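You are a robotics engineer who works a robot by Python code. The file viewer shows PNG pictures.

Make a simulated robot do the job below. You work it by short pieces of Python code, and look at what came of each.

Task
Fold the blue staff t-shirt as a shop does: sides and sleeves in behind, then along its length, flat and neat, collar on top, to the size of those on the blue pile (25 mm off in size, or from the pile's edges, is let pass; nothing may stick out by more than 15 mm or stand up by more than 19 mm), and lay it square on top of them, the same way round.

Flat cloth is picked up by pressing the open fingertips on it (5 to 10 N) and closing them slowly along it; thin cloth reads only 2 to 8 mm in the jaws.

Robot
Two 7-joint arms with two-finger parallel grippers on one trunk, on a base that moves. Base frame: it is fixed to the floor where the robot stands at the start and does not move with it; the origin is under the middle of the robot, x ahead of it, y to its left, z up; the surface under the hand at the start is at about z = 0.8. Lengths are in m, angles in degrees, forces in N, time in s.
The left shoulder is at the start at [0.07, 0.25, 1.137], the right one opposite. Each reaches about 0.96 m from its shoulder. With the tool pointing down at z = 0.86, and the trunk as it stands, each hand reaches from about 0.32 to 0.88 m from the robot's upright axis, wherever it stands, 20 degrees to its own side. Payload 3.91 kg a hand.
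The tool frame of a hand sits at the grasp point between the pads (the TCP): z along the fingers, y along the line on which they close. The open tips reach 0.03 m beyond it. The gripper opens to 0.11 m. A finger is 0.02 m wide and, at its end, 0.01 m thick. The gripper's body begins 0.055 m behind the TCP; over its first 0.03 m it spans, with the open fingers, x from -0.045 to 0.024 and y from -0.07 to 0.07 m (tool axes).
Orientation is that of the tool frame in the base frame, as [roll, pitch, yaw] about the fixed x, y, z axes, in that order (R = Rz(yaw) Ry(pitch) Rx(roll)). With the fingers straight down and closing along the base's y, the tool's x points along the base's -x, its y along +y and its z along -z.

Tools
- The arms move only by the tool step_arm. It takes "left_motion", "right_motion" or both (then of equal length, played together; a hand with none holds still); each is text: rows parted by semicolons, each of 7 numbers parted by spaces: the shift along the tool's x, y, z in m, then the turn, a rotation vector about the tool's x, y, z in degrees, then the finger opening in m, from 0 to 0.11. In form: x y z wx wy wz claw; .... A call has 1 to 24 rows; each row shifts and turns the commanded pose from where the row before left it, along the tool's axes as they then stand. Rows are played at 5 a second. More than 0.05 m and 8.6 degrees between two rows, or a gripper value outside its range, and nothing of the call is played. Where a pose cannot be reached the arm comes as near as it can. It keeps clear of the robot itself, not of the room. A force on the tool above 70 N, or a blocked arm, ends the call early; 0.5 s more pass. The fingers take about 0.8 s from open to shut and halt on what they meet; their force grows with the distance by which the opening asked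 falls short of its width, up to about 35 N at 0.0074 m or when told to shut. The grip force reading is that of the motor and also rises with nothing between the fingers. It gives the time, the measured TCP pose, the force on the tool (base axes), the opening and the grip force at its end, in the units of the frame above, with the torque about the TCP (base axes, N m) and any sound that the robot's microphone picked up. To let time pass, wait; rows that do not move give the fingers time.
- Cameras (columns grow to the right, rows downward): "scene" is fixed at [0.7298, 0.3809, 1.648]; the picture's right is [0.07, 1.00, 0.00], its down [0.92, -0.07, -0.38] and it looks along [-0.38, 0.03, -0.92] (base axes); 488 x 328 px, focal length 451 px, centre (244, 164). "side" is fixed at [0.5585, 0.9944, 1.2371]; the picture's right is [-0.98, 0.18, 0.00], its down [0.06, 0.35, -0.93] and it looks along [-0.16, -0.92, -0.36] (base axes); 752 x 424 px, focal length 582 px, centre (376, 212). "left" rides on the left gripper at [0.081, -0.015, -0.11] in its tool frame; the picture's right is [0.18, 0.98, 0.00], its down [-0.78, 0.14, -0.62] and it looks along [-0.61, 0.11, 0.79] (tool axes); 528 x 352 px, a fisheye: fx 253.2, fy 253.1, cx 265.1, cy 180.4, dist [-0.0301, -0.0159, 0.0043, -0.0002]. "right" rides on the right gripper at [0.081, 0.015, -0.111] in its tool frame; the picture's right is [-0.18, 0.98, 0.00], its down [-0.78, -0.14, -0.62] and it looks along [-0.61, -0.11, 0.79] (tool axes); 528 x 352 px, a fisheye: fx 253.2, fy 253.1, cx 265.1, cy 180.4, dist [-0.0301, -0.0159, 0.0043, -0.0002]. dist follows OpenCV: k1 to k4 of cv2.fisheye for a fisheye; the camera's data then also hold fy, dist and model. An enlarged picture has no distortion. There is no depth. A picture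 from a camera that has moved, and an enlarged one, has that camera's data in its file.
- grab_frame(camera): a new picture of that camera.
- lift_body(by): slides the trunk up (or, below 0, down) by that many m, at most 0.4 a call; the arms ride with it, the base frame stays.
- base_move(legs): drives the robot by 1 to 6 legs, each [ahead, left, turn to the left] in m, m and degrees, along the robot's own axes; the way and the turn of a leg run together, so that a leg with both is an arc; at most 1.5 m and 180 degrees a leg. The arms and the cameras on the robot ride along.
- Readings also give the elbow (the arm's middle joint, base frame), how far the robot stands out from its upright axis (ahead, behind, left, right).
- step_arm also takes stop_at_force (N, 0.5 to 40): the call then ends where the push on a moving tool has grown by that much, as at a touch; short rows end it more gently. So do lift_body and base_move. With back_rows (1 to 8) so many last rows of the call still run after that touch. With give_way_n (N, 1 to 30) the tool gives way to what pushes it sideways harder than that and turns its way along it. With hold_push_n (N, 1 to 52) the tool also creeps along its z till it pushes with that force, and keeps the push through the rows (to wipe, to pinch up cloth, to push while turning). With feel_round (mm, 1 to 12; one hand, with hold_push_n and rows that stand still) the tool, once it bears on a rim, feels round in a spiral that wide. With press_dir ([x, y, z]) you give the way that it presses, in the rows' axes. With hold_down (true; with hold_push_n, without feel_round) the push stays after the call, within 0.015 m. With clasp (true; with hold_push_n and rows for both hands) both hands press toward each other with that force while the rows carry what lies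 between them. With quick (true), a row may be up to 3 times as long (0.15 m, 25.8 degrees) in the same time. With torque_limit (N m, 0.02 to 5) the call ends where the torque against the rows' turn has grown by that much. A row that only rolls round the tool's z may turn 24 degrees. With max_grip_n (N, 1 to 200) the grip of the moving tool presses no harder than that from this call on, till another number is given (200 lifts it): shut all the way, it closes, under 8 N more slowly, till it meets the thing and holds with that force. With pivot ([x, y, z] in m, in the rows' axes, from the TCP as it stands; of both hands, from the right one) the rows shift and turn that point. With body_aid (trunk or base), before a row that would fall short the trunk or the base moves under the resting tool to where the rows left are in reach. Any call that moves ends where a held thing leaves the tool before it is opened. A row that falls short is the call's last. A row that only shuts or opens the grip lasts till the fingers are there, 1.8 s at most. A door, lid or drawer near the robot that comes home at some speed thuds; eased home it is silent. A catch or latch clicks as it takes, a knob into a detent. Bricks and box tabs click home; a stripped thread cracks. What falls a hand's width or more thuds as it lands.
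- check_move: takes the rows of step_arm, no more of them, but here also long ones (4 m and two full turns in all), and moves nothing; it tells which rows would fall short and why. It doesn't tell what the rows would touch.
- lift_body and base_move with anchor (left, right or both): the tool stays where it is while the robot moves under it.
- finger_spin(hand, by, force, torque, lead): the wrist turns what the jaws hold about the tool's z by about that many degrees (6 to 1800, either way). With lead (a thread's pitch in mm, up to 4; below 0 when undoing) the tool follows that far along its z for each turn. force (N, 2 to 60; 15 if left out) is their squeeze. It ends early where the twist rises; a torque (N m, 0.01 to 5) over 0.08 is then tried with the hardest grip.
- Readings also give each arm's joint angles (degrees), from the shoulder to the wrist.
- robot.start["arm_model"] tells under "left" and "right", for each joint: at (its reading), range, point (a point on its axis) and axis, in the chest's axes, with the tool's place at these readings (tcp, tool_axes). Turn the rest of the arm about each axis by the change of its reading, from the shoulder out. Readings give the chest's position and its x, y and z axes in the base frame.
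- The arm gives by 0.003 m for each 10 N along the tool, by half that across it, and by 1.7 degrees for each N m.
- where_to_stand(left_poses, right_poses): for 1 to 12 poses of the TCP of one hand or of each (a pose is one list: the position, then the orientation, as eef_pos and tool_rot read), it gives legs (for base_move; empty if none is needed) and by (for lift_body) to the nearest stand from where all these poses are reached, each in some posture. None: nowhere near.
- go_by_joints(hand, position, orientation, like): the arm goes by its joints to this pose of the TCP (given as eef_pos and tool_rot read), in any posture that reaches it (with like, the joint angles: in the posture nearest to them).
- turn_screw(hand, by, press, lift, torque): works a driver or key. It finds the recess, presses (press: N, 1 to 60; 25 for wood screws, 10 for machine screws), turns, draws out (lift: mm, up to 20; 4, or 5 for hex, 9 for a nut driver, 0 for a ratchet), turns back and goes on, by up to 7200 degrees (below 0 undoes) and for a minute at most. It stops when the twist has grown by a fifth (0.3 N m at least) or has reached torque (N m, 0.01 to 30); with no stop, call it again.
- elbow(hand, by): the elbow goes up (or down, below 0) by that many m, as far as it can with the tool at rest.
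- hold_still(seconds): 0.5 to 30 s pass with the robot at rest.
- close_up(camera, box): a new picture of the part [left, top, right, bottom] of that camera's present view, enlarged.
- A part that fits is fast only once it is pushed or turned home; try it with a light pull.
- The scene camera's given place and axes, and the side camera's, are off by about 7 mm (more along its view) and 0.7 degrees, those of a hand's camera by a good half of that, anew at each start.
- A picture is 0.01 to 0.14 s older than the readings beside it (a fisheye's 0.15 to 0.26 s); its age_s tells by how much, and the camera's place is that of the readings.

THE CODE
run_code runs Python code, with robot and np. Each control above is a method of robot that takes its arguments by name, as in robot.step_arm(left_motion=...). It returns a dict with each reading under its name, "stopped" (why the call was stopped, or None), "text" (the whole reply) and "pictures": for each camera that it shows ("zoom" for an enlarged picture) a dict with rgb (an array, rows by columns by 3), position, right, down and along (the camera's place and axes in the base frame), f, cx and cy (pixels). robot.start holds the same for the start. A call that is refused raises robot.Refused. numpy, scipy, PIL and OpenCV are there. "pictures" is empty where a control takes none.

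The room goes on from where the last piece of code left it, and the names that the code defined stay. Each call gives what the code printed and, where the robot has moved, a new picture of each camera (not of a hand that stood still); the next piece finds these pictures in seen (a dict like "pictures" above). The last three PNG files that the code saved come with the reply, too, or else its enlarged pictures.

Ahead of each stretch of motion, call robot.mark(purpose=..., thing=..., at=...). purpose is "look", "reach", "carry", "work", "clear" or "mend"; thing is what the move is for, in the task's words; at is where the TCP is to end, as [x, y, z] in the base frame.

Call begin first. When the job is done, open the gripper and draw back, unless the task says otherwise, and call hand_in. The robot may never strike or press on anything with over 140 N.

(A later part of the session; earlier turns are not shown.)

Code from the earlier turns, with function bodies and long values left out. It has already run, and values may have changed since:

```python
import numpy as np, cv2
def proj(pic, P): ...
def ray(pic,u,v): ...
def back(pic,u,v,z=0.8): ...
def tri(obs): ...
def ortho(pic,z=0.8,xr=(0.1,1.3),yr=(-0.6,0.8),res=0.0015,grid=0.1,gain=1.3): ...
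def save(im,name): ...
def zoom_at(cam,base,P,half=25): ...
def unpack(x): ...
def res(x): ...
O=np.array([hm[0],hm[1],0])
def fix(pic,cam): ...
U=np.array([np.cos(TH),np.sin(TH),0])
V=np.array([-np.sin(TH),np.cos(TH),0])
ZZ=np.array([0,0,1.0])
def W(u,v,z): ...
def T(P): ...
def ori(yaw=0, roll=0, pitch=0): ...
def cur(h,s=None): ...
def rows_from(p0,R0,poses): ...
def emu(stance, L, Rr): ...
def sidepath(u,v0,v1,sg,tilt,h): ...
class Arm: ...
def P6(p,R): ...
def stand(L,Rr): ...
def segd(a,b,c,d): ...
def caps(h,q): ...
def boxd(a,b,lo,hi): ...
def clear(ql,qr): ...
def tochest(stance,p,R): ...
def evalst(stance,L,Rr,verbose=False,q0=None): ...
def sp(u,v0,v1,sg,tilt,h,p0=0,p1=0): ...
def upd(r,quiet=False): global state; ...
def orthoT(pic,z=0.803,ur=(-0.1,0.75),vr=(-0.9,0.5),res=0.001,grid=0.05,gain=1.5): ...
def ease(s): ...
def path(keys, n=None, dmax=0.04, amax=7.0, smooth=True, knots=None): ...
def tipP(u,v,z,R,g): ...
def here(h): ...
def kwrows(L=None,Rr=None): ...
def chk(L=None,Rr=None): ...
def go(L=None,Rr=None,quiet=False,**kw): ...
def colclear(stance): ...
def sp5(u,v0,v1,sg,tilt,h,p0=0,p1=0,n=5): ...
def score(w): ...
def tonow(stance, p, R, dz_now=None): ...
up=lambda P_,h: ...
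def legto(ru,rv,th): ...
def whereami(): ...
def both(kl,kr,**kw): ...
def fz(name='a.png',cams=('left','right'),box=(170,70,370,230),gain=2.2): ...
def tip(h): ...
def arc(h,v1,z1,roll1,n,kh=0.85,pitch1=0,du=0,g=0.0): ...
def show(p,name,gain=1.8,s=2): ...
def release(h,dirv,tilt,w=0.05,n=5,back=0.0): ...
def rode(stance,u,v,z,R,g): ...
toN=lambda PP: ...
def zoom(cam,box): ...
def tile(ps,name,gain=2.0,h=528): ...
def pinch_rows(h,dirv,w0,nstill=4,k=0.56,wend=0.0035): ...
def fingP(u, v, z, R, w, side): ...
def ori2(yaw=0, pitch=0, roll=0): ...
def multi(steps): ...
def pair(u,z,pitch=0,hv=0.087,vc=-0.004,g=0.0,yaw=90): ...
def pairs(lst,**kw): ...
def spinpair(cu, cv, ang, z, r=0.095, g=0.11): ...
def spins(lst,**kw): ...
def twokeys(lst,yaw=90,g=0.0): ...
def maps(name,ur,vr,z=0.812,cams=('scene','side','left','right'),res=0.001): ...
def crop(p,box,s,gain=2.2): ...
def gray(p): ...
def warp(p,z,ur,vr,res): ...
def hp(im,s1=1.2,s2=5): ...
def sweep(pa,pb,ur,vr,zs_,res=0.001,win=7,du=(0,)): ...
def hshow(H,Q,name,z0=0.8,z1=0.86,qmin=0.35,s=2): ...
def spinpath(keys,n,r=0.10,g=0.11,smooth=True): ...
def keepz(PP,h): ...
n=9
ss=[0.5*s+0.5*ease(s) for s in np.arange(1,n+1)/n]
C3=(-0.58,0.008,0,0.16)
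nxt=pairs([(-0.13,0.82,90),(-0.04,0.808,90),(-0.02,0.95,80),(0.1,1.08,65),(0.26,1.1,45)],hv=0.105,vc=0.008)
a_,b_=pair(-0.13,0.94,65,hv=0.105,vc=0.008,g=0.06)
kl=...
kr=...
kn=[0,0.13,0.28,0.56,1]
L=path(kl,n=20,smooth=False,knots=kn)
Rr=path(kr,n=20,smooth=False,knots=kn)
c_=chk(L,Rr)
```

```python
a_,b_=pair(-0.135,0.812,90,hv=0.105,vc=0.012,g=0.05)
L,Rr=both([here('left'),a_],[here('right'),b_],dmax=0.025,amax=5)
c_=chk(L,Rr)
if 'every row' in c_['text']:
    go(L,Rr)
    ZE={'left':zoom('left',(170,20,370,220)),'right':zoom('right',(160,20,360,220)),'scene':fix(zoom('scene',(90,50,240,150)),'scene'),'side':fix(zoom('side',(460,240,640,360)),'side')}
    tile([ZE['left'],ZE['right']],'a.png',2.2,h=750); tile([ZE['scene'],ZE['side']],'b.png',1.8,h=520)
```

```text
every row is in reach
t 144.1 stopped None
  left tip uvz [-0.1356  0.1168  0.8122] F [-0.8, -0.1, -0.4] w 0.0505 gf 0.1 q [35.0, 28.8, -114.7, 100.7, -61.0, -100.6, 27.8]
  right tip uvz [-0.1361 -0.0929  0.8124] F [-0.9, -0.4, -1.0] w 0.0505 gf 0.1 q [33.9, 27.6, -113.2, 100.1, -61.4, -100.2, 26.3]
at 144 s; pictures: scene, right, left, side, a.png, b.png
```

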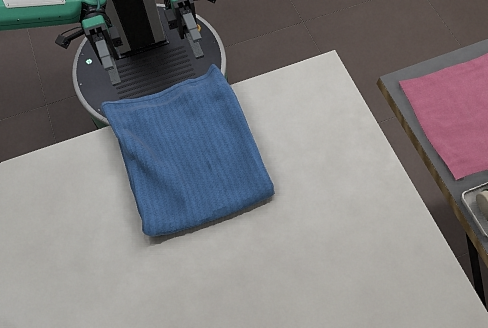

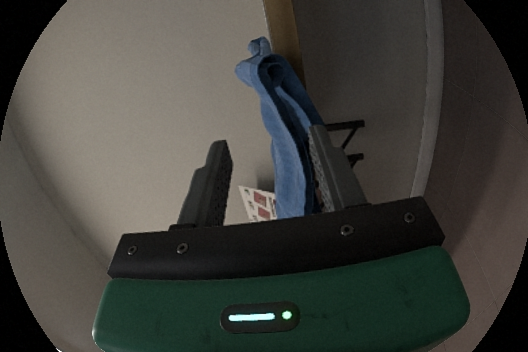

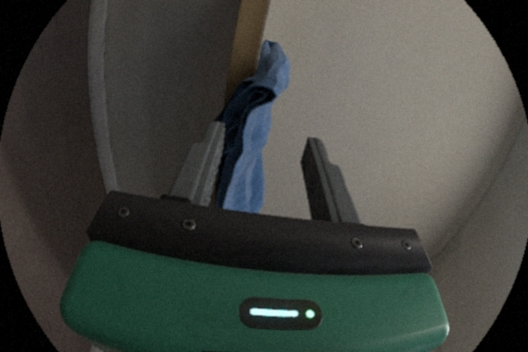

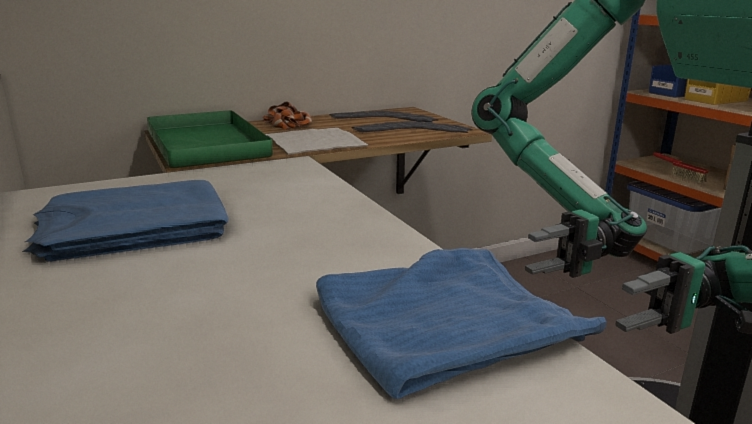

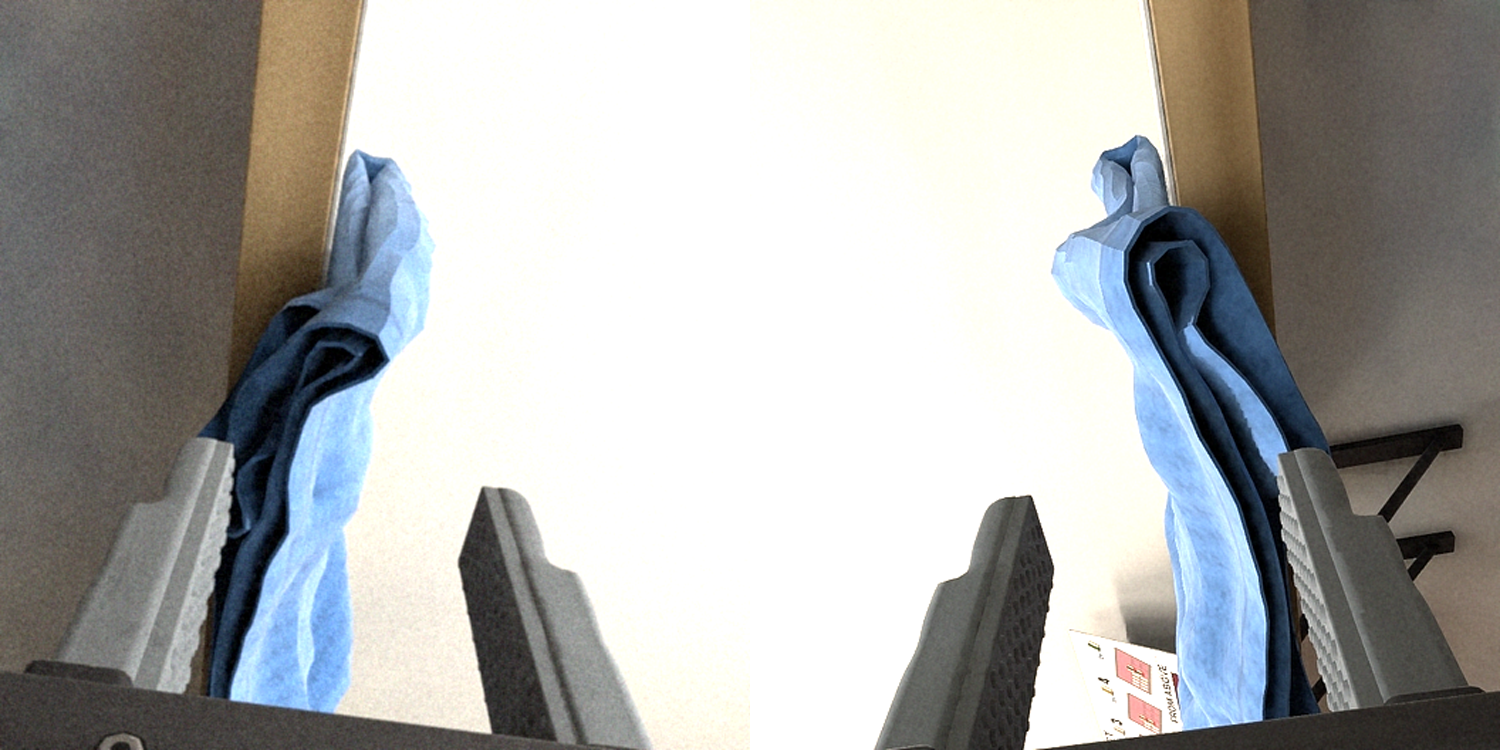

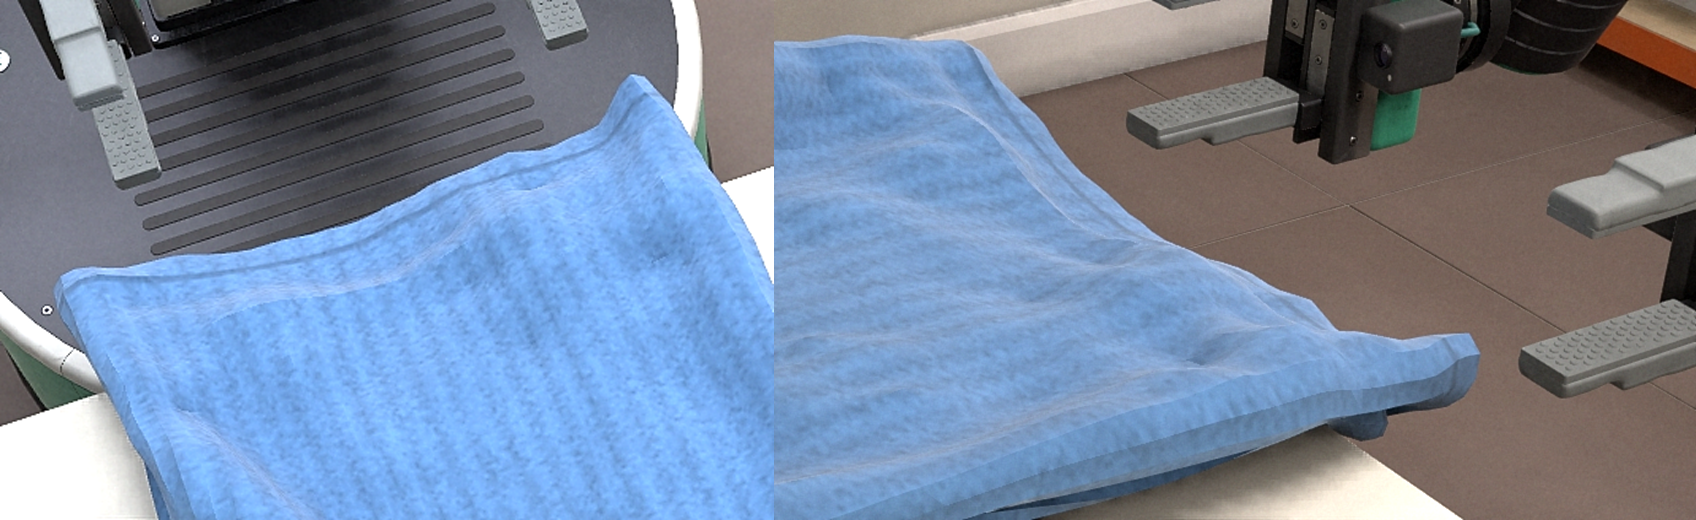

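```python
SE={c:robot.grab_frame(camera=c)['pictures'][c] for c in('left','right')}
def front(pic,u,vr,zr=(0.74,0.87),res=0.00025,gain=2.6):
    zs=np.arange(zr[1],zr[0],-res); vs=np.arange(vr[1],vr[0],-res); A_,B_=np.meshgrid(zs,vs,indexing='ij')
    uv=proj(pic,O+u*U+B_[...,None]*V+A_[...,None]*ZZ).astype(np.float32)
    im=cv2.remap(pic['rgb'],uv[...,0]-0.5,uv[...,1]-0.5,cv2.INTER_CUBIC); im=(255*np.clip(im/255.0*gain,0,1)**0.7).astype(np.uint8).copy()
    for z in np.arange(np.ceil(zr[0]*100)/100,zr[1],0.01):
        i=int(round((zr[1]-z)/res)); cv2.line(im,(0,i),(8,i),(255,0,0),1); cv2.putText(im,'%.2f'%z,(9,i+4),0,0.38,(255,0,0),1)
    for v in np.arange(np.ceil(vr[0]*50)/50,vr[1],0.02):
        j=int(round((vr[1]-v)/res)); cv2.line(im,(j,0),(j,8),(255,0,0),1); cv2.putText(im,'%.2f'%v,(j-14,20),0,0.38,(255,0,0),1)
    return im
save(np.hstack([front(ZE['left'],-0.078,(0.02,0.18)),front(ZE['right'],-0.078,(-0.17,0.0))]),'a.png')
k=750/528
def tr_(*o):
    P_,e=tri(o); return np.round(T(P_),4),[x.tolist() for x in e]
sh=ZE['scene']['rgb'].shape; sd_=ZE['side']['rgb'].shape; print(sh,sd_)
ks=520/sh[0]; kd=520/sd_[0]; xo=sh[1]*ks
print('hem L top',tr_((ZE['left'],388/k,358/k),(ZE['scene'],632/ks,75/ks),(ZE['side'],(1470-xo)/kd,334/kd)))
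print('hem L low',tr_((ZE['left'],330/k,325/k),(ZE['side'],(1472-xo)/kd,388/kd)))
print('shoulder L',tr_((ZE['left'],290/k,305/k),(ZE['side'],(1383-xo)/kd,435/kd)))
print('hem R top',tr_((ZE['right'],(1137-750)/k,228/k),(ZE['scene'],66/ks,272/ks),(ZE['side'],(962-xo)/kd,42/kd)))
print('table edge',T(back(ZE['side'],(1458-xo)/kd,519/kd,0.801)),T(back(ZE['scene'],0,428/ks,0.801)))
save(orthoT(ZE['scene'],z=0.815,ur=(-0.12,0.02),vr=(-0.17,0.18),res=0.0003,grid=0.02),'b.png')
```

```text
(328, 488, 3) (424, 752, 3)
hem L top (array([-0.076 ,  0.1309,  0.8195]), [[0.4, 3.4], [1.5, -0.3], [-0.5, 1.3]])
hem L low (array([-0.0744,  0.1368,  0.8031]), [[1.6, 1.7], [0.4, 2.2]])
shoulder L (array([-0.0443,  0.1314,  0.791 ]), [[1.4, 1.6], [0.5, 2.2]])
hem R top (array([-0.0743, -0.1314,  0.81  ]), [[-4.0, 21.8], [-11.3, 6.6], [3.0, 5.5]])
table edge [-0.02045423  0.18336744  0.801     ] [-0.02023111 -0.16804895  0.801     ]
at 144 s; pictures: a.png, b.png
```

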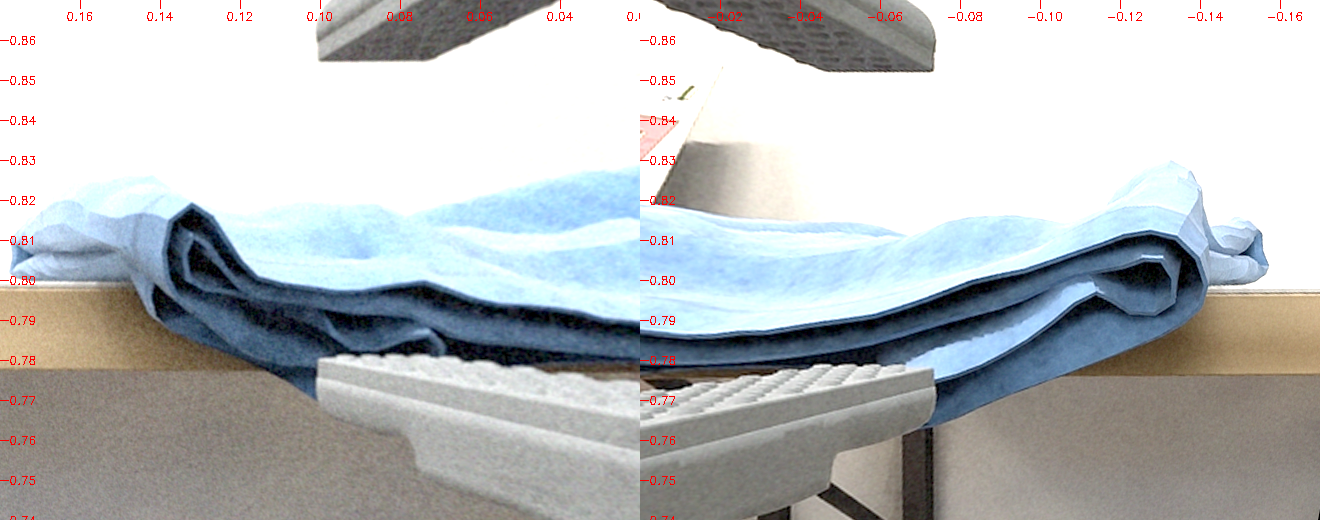

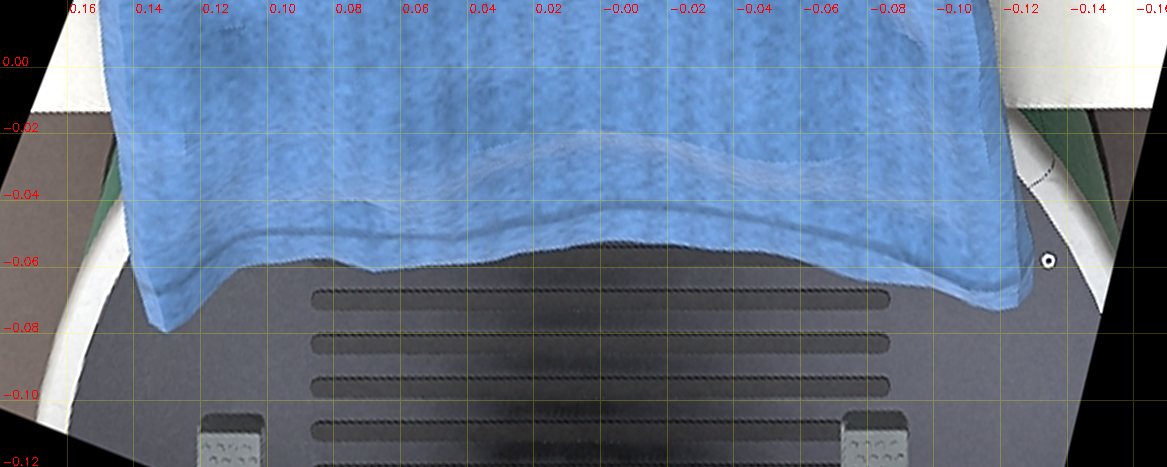

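```python
kl=[here('left'),tipP(-0.10,0.112,0.801,ori2(-90,90),0.06),tipP(-0.055,0.112,0.80,ori2(-90,90),0.06)]
kr=[here('right'),tipP(-0.105,-0.108,0.794,ori2(90,90),0.066),tipP(-0.055,-0.108,0.793,ori2(90,90),0.066)]
L,Rr=path(kl,n=7),path(kr,n=7)
c_=chk(L,Rr)
if 'every row' in c_['text']:
    robot.mark(purpose='mend',thing='folded blue t-shirt, hem (re-lay it flush with the shoulders)',at=list(L[-1][0]))
    go(L,Rr)
    ZE={'left':zoom('left',(170,20,370,220)),'right':zoom('right',(160,20,360,220)),'side':fix(zoom('side',(550,290,650,360)),'side')}
    tile([ZE['left'],ZE['right']],'a.png',2.8,h=750); tile([ZE['side']],'b.png',2.2,h=520)
```

```text
every row is in reach
t 146.2 stopped None
  left tip uvz [-0.0545  0.1121  0.8003] F [-0.6, -0.3, 0.1] w 0.0586 gf 0.1 q [38.9, 26.8, -110.7, 92.5, -56.1, -92.1, 31.2]
  right tip uvz [-0.0538 -0.1076  0.7931] F [-0.7, -0.5, -0.8] w 0.0645 gf 0.1 q [37.9, 27.5, -110.0, 91.4, -57.4, -91.0, 32.4]
at 146 s; pictures: scene, right, left, side, a.png, b.png
```

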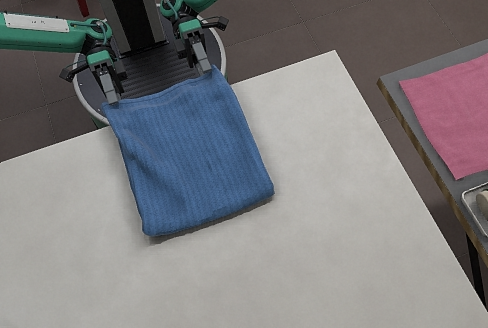

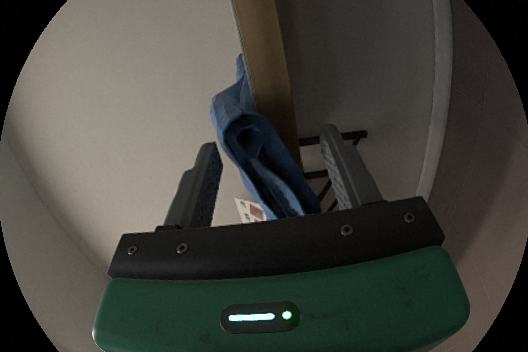

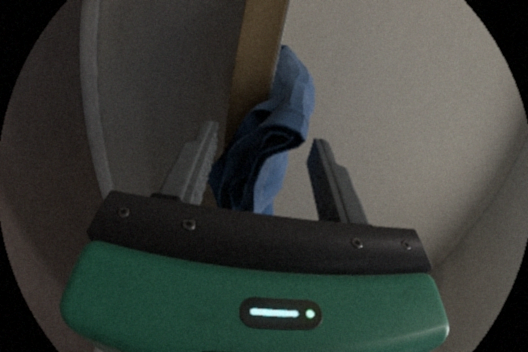

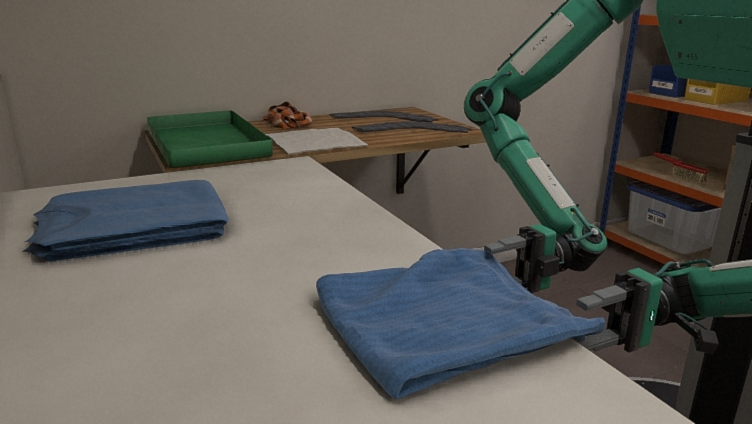

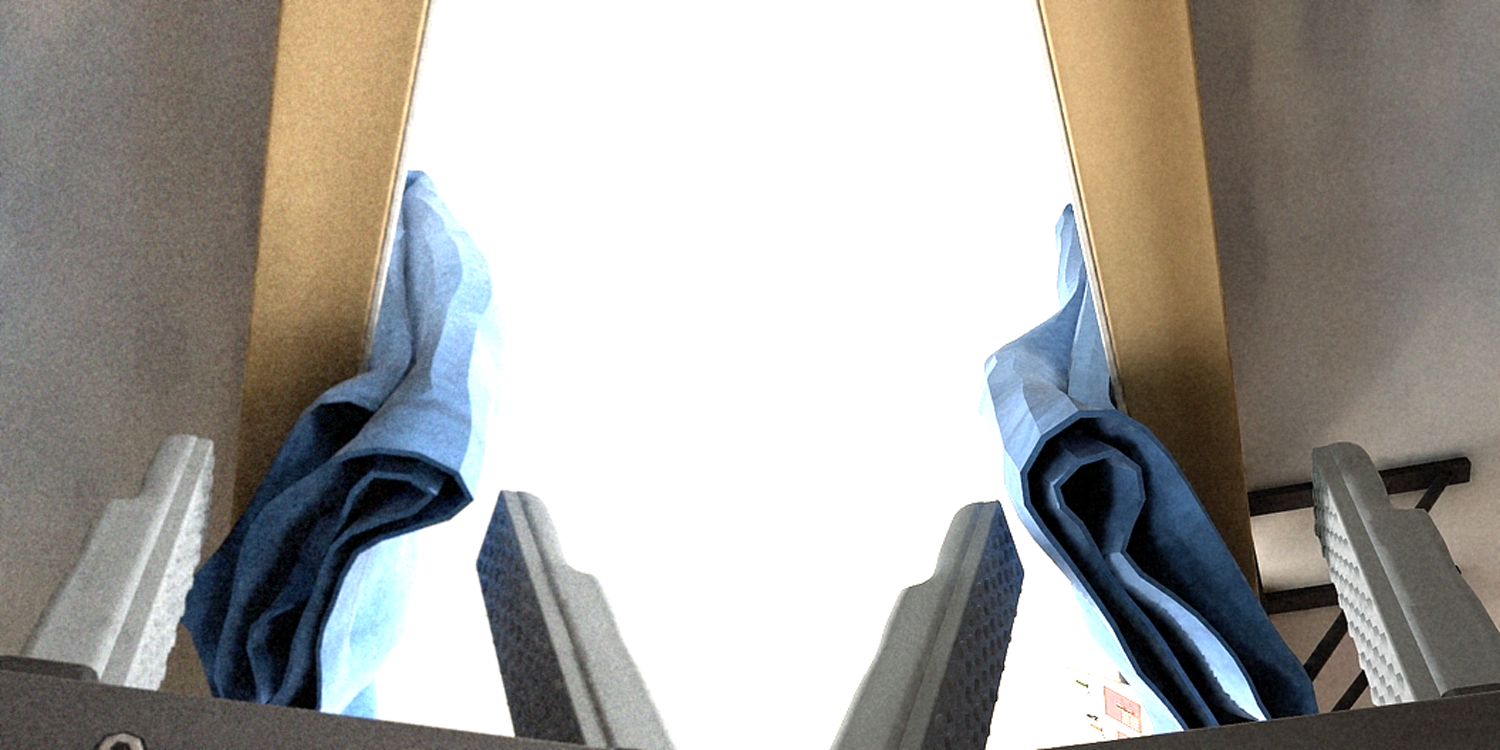

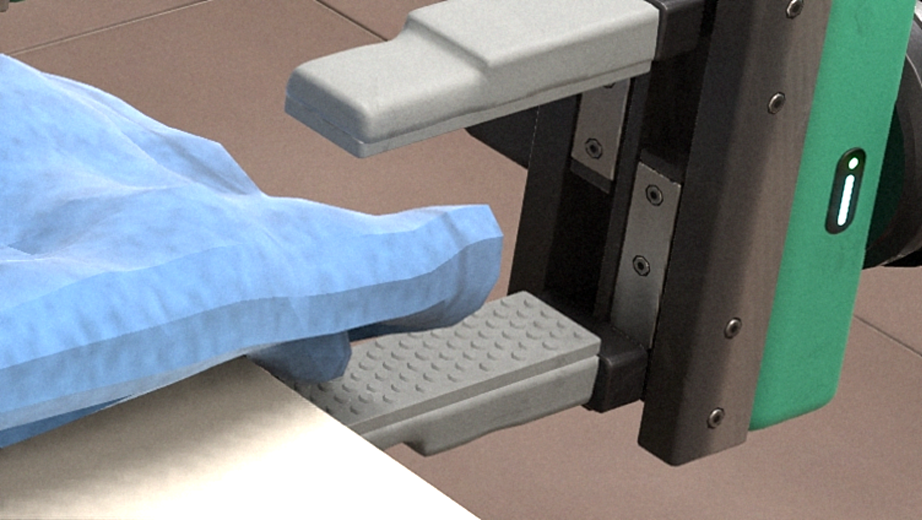

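```python
L=[tipP(-0.0555,0.112,z,ori2(-90,90),w) for z,w in((0.801,0.048),(0.803,0.036),(0.805,0.024),(0.806,0.012),(0.807,0),(0.807,0),(0.807,0),(0.807,0))]
Rr=[tipP(-0.055,-0.108,z,ori2(90,90),w) for z,w in((0.796,0.052),(0.799,0.038),(0.802,0.025),(0.805,0.012),(0.807,0),(0.807,0),(0.807,0),(0.807,0))]
L+=[tipP(u,0.112,z,ori2(-90,90),0) for u,z in((-0.054,0.815),(-0.051,0.83),(-0.047,0.848),(-0.044,0.86))]
Rr+=[tipP(u,-0.108,z,ori2(90,90),0) for u,z in((-0.054,0.815),(-0.051,0.83),(-0.047,0.848),(-0.044,0.86))]
go(L,Rr)
tile([zoom('left',(110,20,350,230)),zoom('right',(180,20,420,230))],'a.png',2.8,h=700); tile([zoom('side',(300,200,650,424))],'b.png',2.2,h=600)
```

```text
t 149.2 stopped None
  left tip uvz [-0.044   0.1117  0.8603] F [0.0, -0.6, -0.3] w 0.0057 gf 5.5 q [43.5, 30.1, -109.7, 102.6, -53.5, -92.8, 25.1]
  right tip uvz [-0.0441 -0.108   0.8602] F [-0.8, 0.0, -1.4] w 0.0062 gf 4.7 q [42.4, 31.6, -108.4, 103.1, -54.4, -91.7, 24.9]
at 149 s; pictures: scene, right, left, side, a.png, b.png
```

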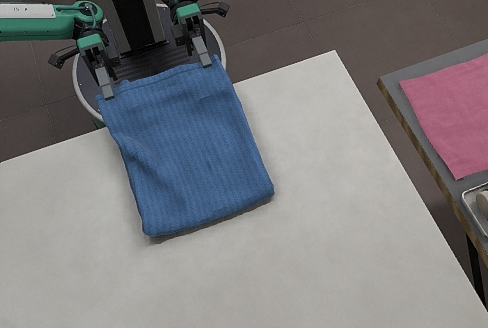

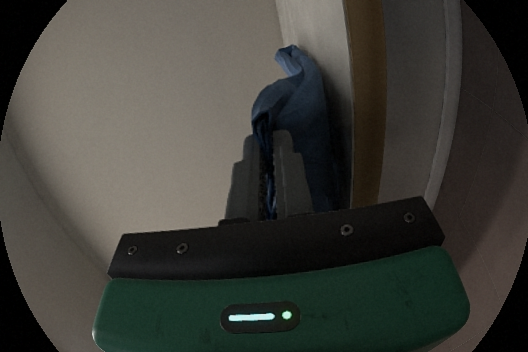

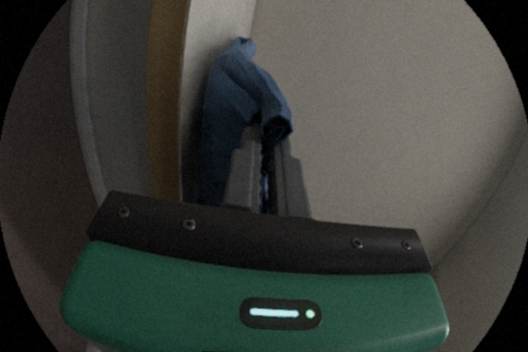

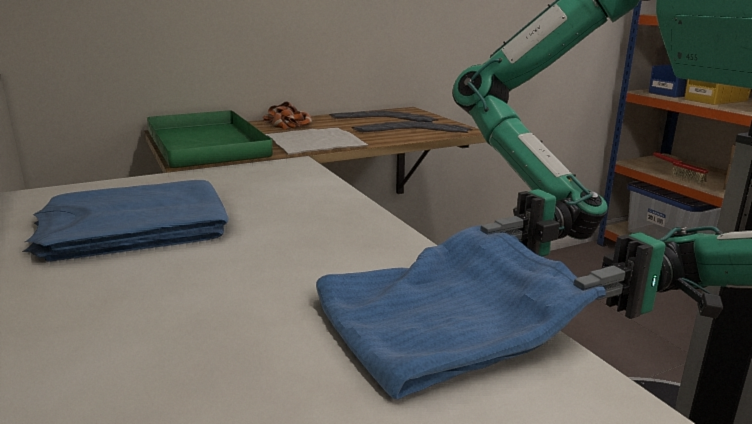

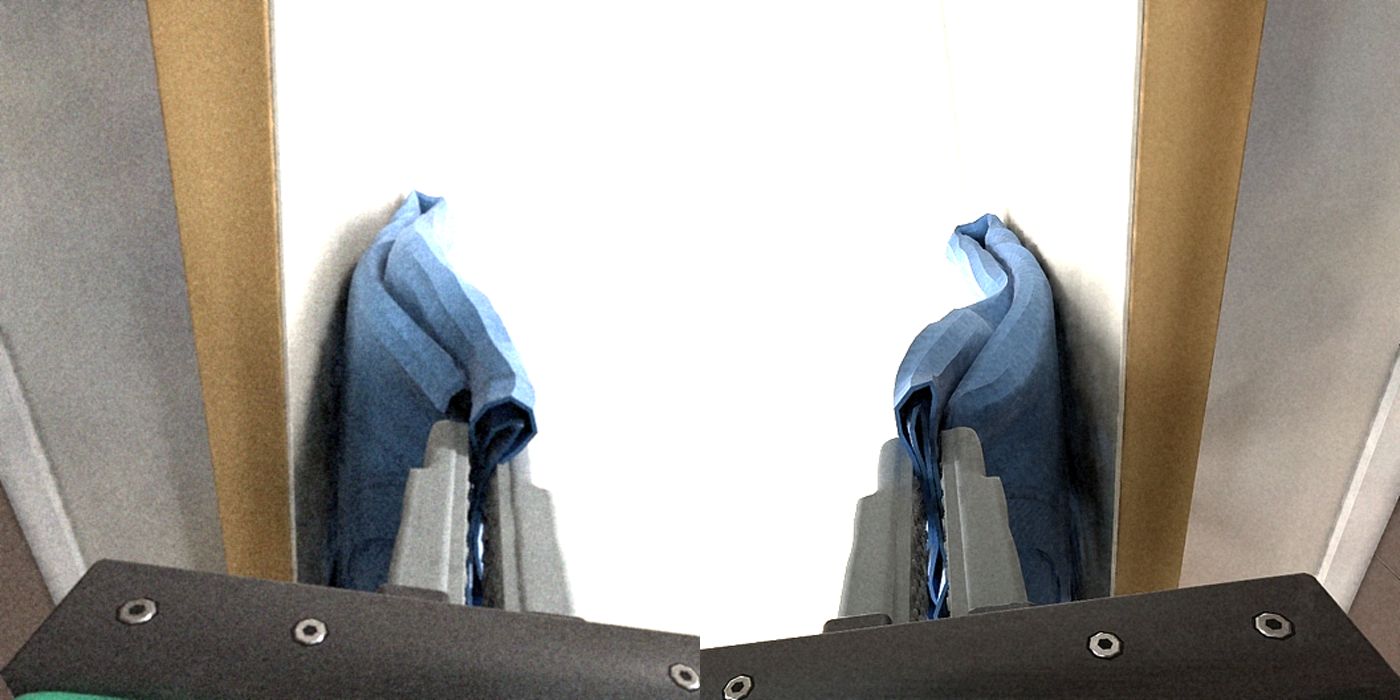

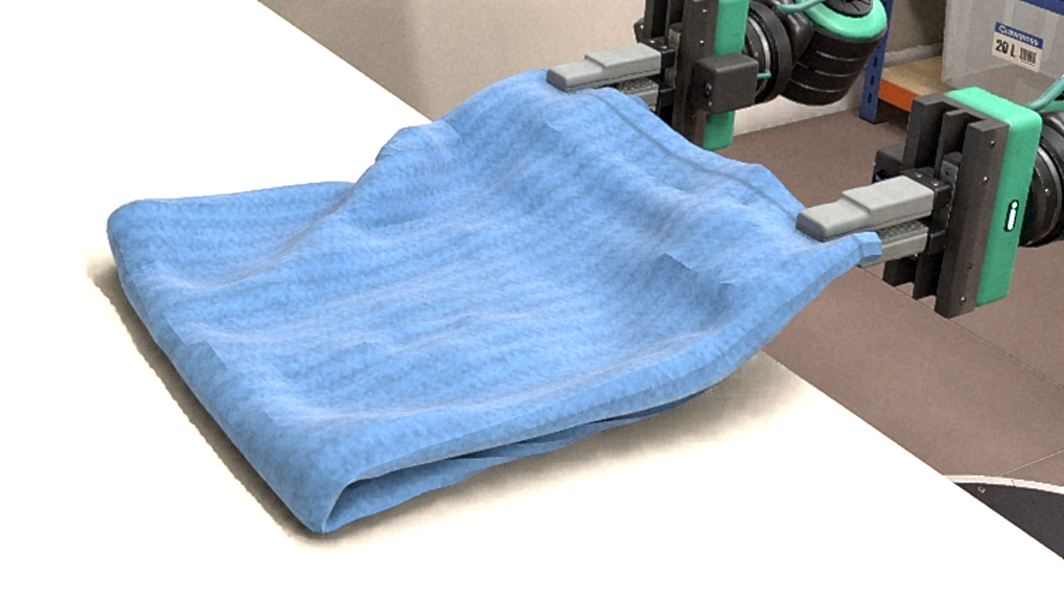

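```python
seq=[(-0.047,0,0.85,0),(-0.054,0,0.835,0),(-0.061,0,0.822,0),(-0.065,0,0.816,0),(-0.065,0,0.816,0.012),(-0.065,0,0.816,0.022),(-0.066,0.002,0.816,0.024),(-0.069,0.006,0.816,0.024),(-0.073,0.010,0.816,0.024),(-0.075,0.012,0.818,0.024),(-0.075,0.012,0.822,0.024)]
L=[tipP(u,0.112+d,z,ori2(-90,90),w) for u,d,z,w in seq]; Rr=[tipP(u,-0.108-d,z,ori2(90,90),w) for u,d,z,w in seq]
go(L,Rr)
tile([zoom('left',(180,50,350,220)),zoom('right',(180,50,350,220))],'a.png',3.0,h=700); tile([zoom('side',(550,280,660,360)),zoom('scene',(90,50,240,150))],'b.png',2.0,h=500)
```

```text
t 155.6 stopped None
  left tip uvz [-0.0752  0.1237  0.8214] F [-1.0, -0.3, 0.2] w 0.0248 gf 0.0 q [39.3, 29.8, -111.8, 98.8, -57.0, -94.6, 28.6]
  right tip uvz [-0.0753 -0.12    0.8211] F [-0.6, -0.4, -1.1] w 0.0224 gf 0.0 q [38.3, 31.3, -110.5, 99.2, -58.3, -93.3, 29.0]
at 156 s; pictures: scene, right, left, side, a.png, b.png
```

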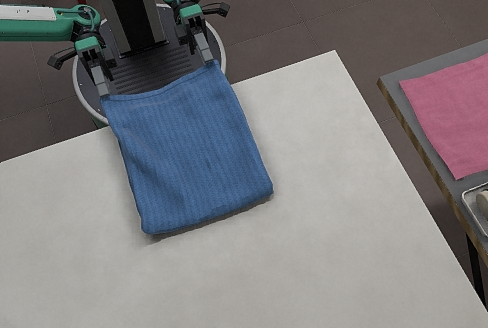

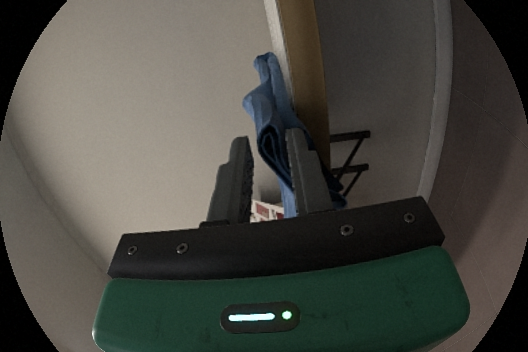

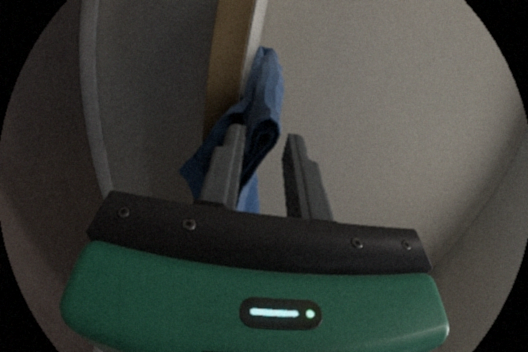

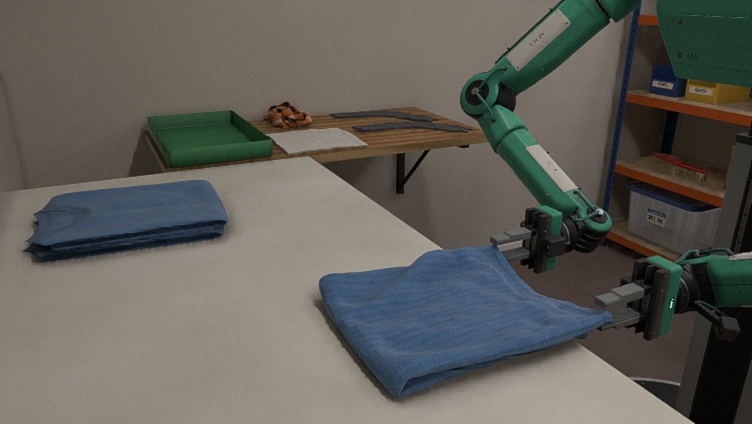

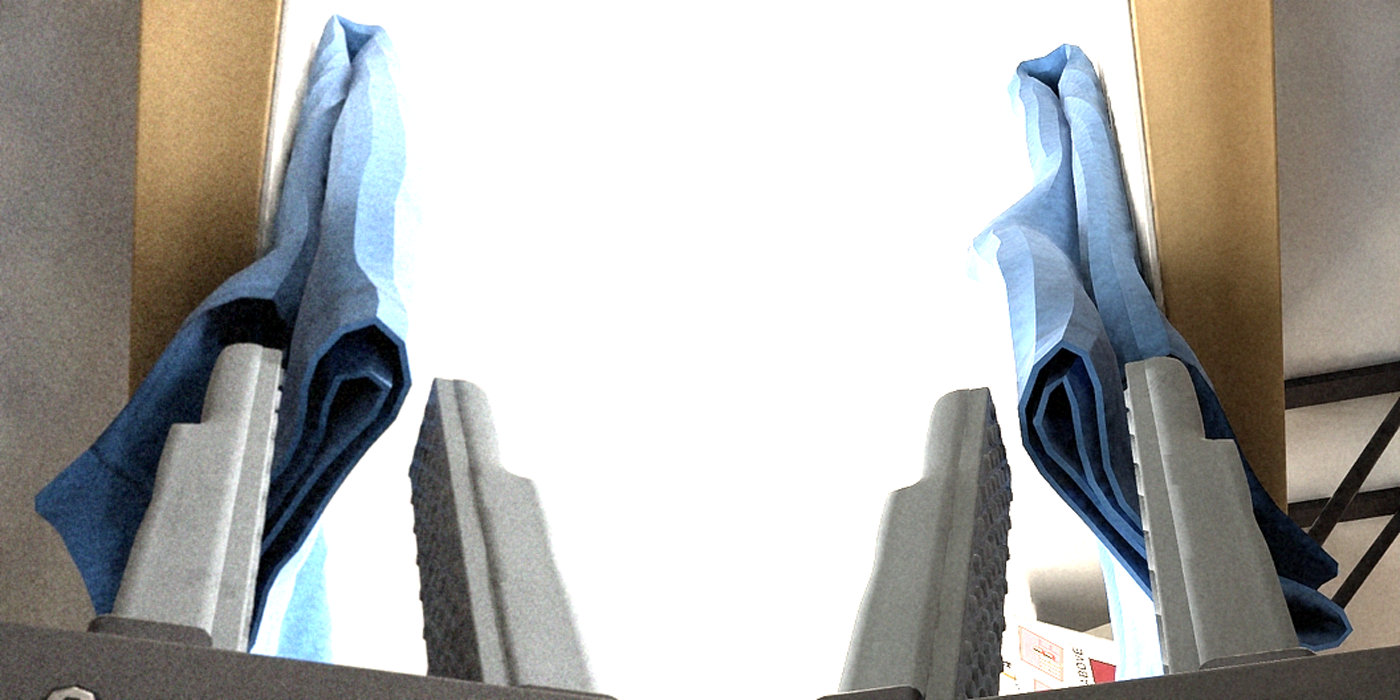

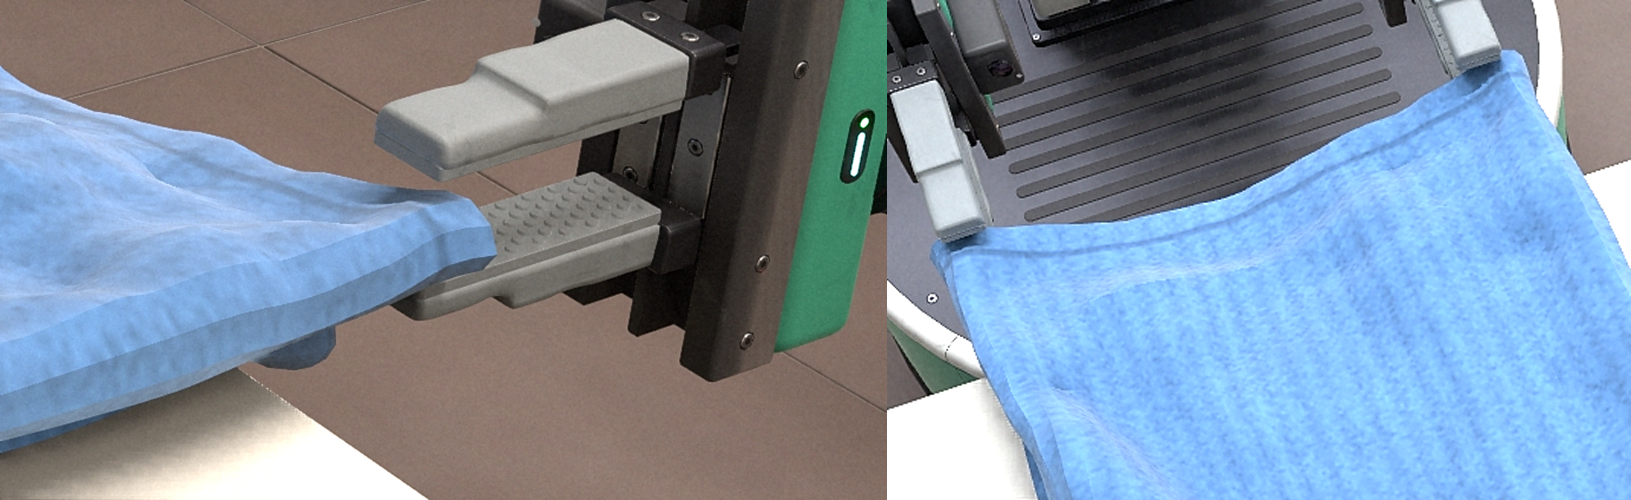

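```python
seq=[(-0.074,0,0.827),(-0.071,0,0.832),(-0.066,0.001,0.834),(-0.061,0.003,0.834),(-0.058,0.008,0.834),(-0.057,0.015,0.833),(-0.057,0.023,0.832),(-0.057,0.030,0.831),(-0.057,0.035,0.830)]
L=[tipP(u,0.124-d,z,ori2(-90,90),0.028) for u,d,z in seq]; Rr=[tipP(u,-0.120+d,z,ori2(90,90),0.028) for u,d,z in seq]
go(L,Rr)
tile([zoom('left',(180,50,350,220)),zoom('right',(180,50,350,220))],'a.png',3.0,h=700); tile([zoom('side',(520,260,660,360)),zoom('scene',(90,50,240,150))],'b.png',2.0,h=500)
```

```text
t 159.0 stopped None
  left tip uvz [-0.0573  0.0898  0.8308] F [-0.6, -0.1, 0.2] w 0.0278 gf 0.1 q [40.3, 25.8, -109.9, 97.1, -54.5, -94.0, 26.5]
  right tip uvz [-0.0568 -0.0849  0.8308] F [-0.9, -0.4, -0.9] w 0.0284 gf 0.1 q [39.2, 27.0, -108.4, 97.4, -55.7, -93.1, 26.1]
at 159 s; pictures: scene, right, left, side, a.png, b.png
```

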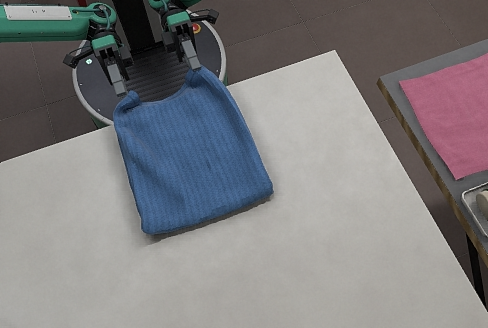

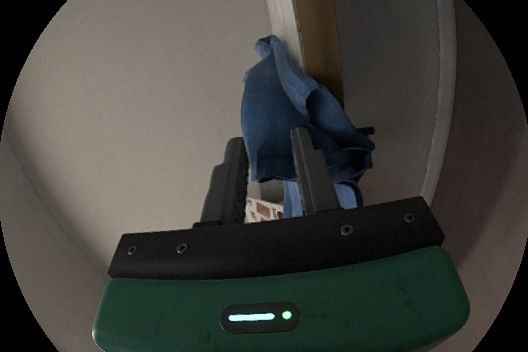

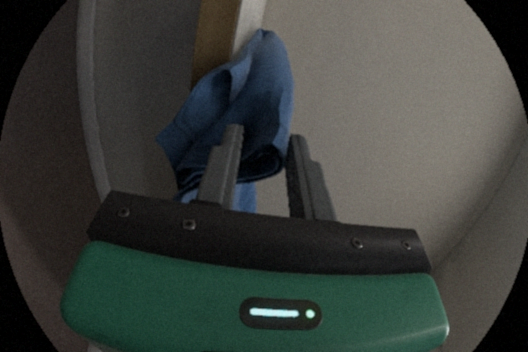

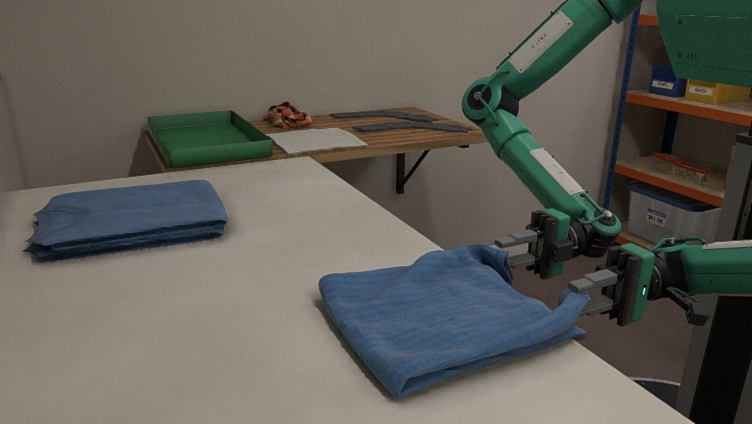

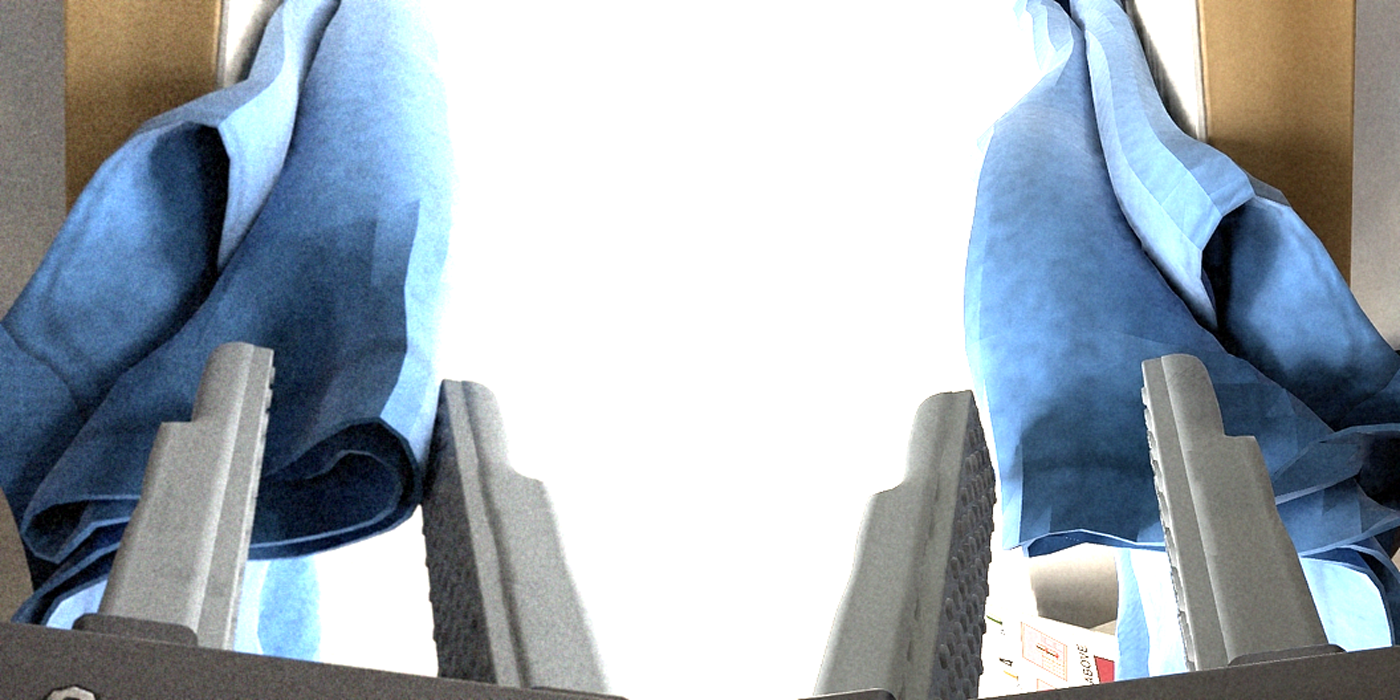

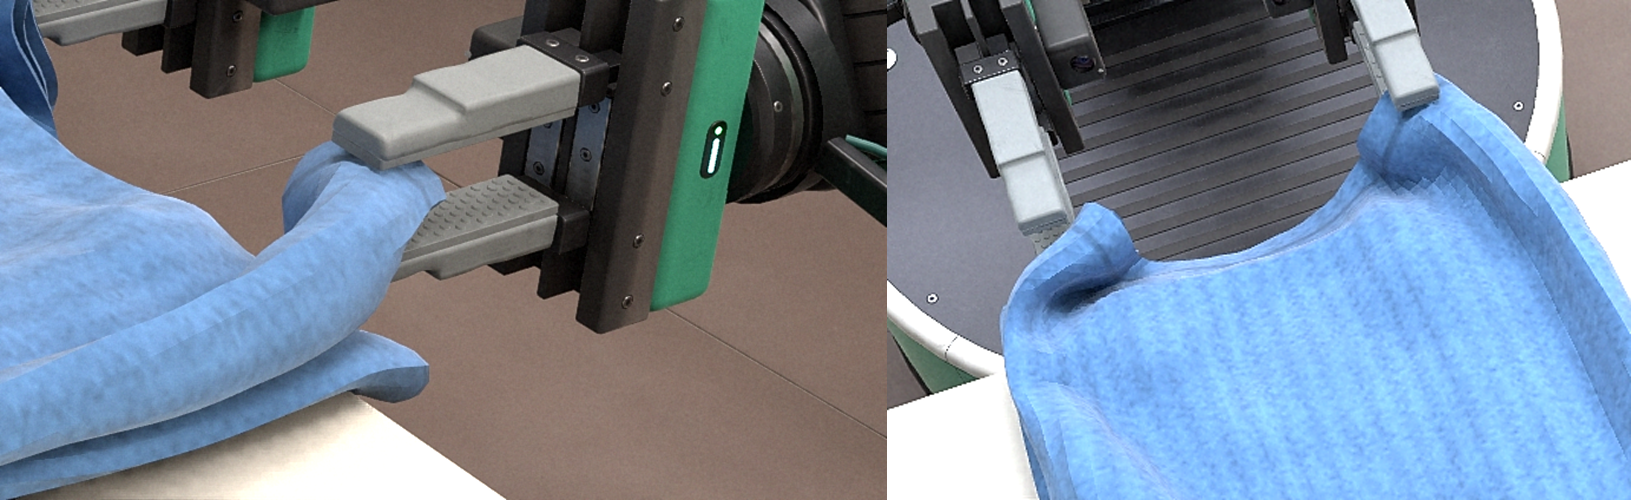

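```python
seq=[(-0.057,0.031,0.829),(-0.057,0.025,0.827),(-0.057,0.018,0.824),(-0.058,0.011,0.822),(-0.060,0.005,0.821),(-0.062,0.002,0.821)]
L=[tipP(u,0.124-d,z,ori2(-90,90),0.032) for u,d,z in seq]; Rr=[tipP(u,-0.120+d,z,ori2(90,90),0.032) for u,d,z in seq]
go(L,Rr)
tile([zoom('left',(180,50,350,220)),zoom('right',(180,50,350,220))],'a.png',3.0,h=700); tile([zoom('side',(480,230,660,360)),zoom('scene',(90,50,240,150))],'b.png',2.0,h=500)
```

```text
t 161.2 stopped None
  left tip uvz [-0.061   0.1218  0.8206] F [-0.5, -0.5, 0.0] w 0.0319 gf 0.1 q [40.2, 29.2, -111.4, 97.2, -56.1, -93.5, 29.9]
  right tip uvz [-0.0618 -0.1182  0.8204] F [-0.8, -0.4, -1.1] w 0.0324 gf 0.1 q [39.3, 30.8, -110.2, 98.0, -57.1, -92.2, 29.5]
at 161 s; pictures: scene, right, left, side, a.png, b.png
```

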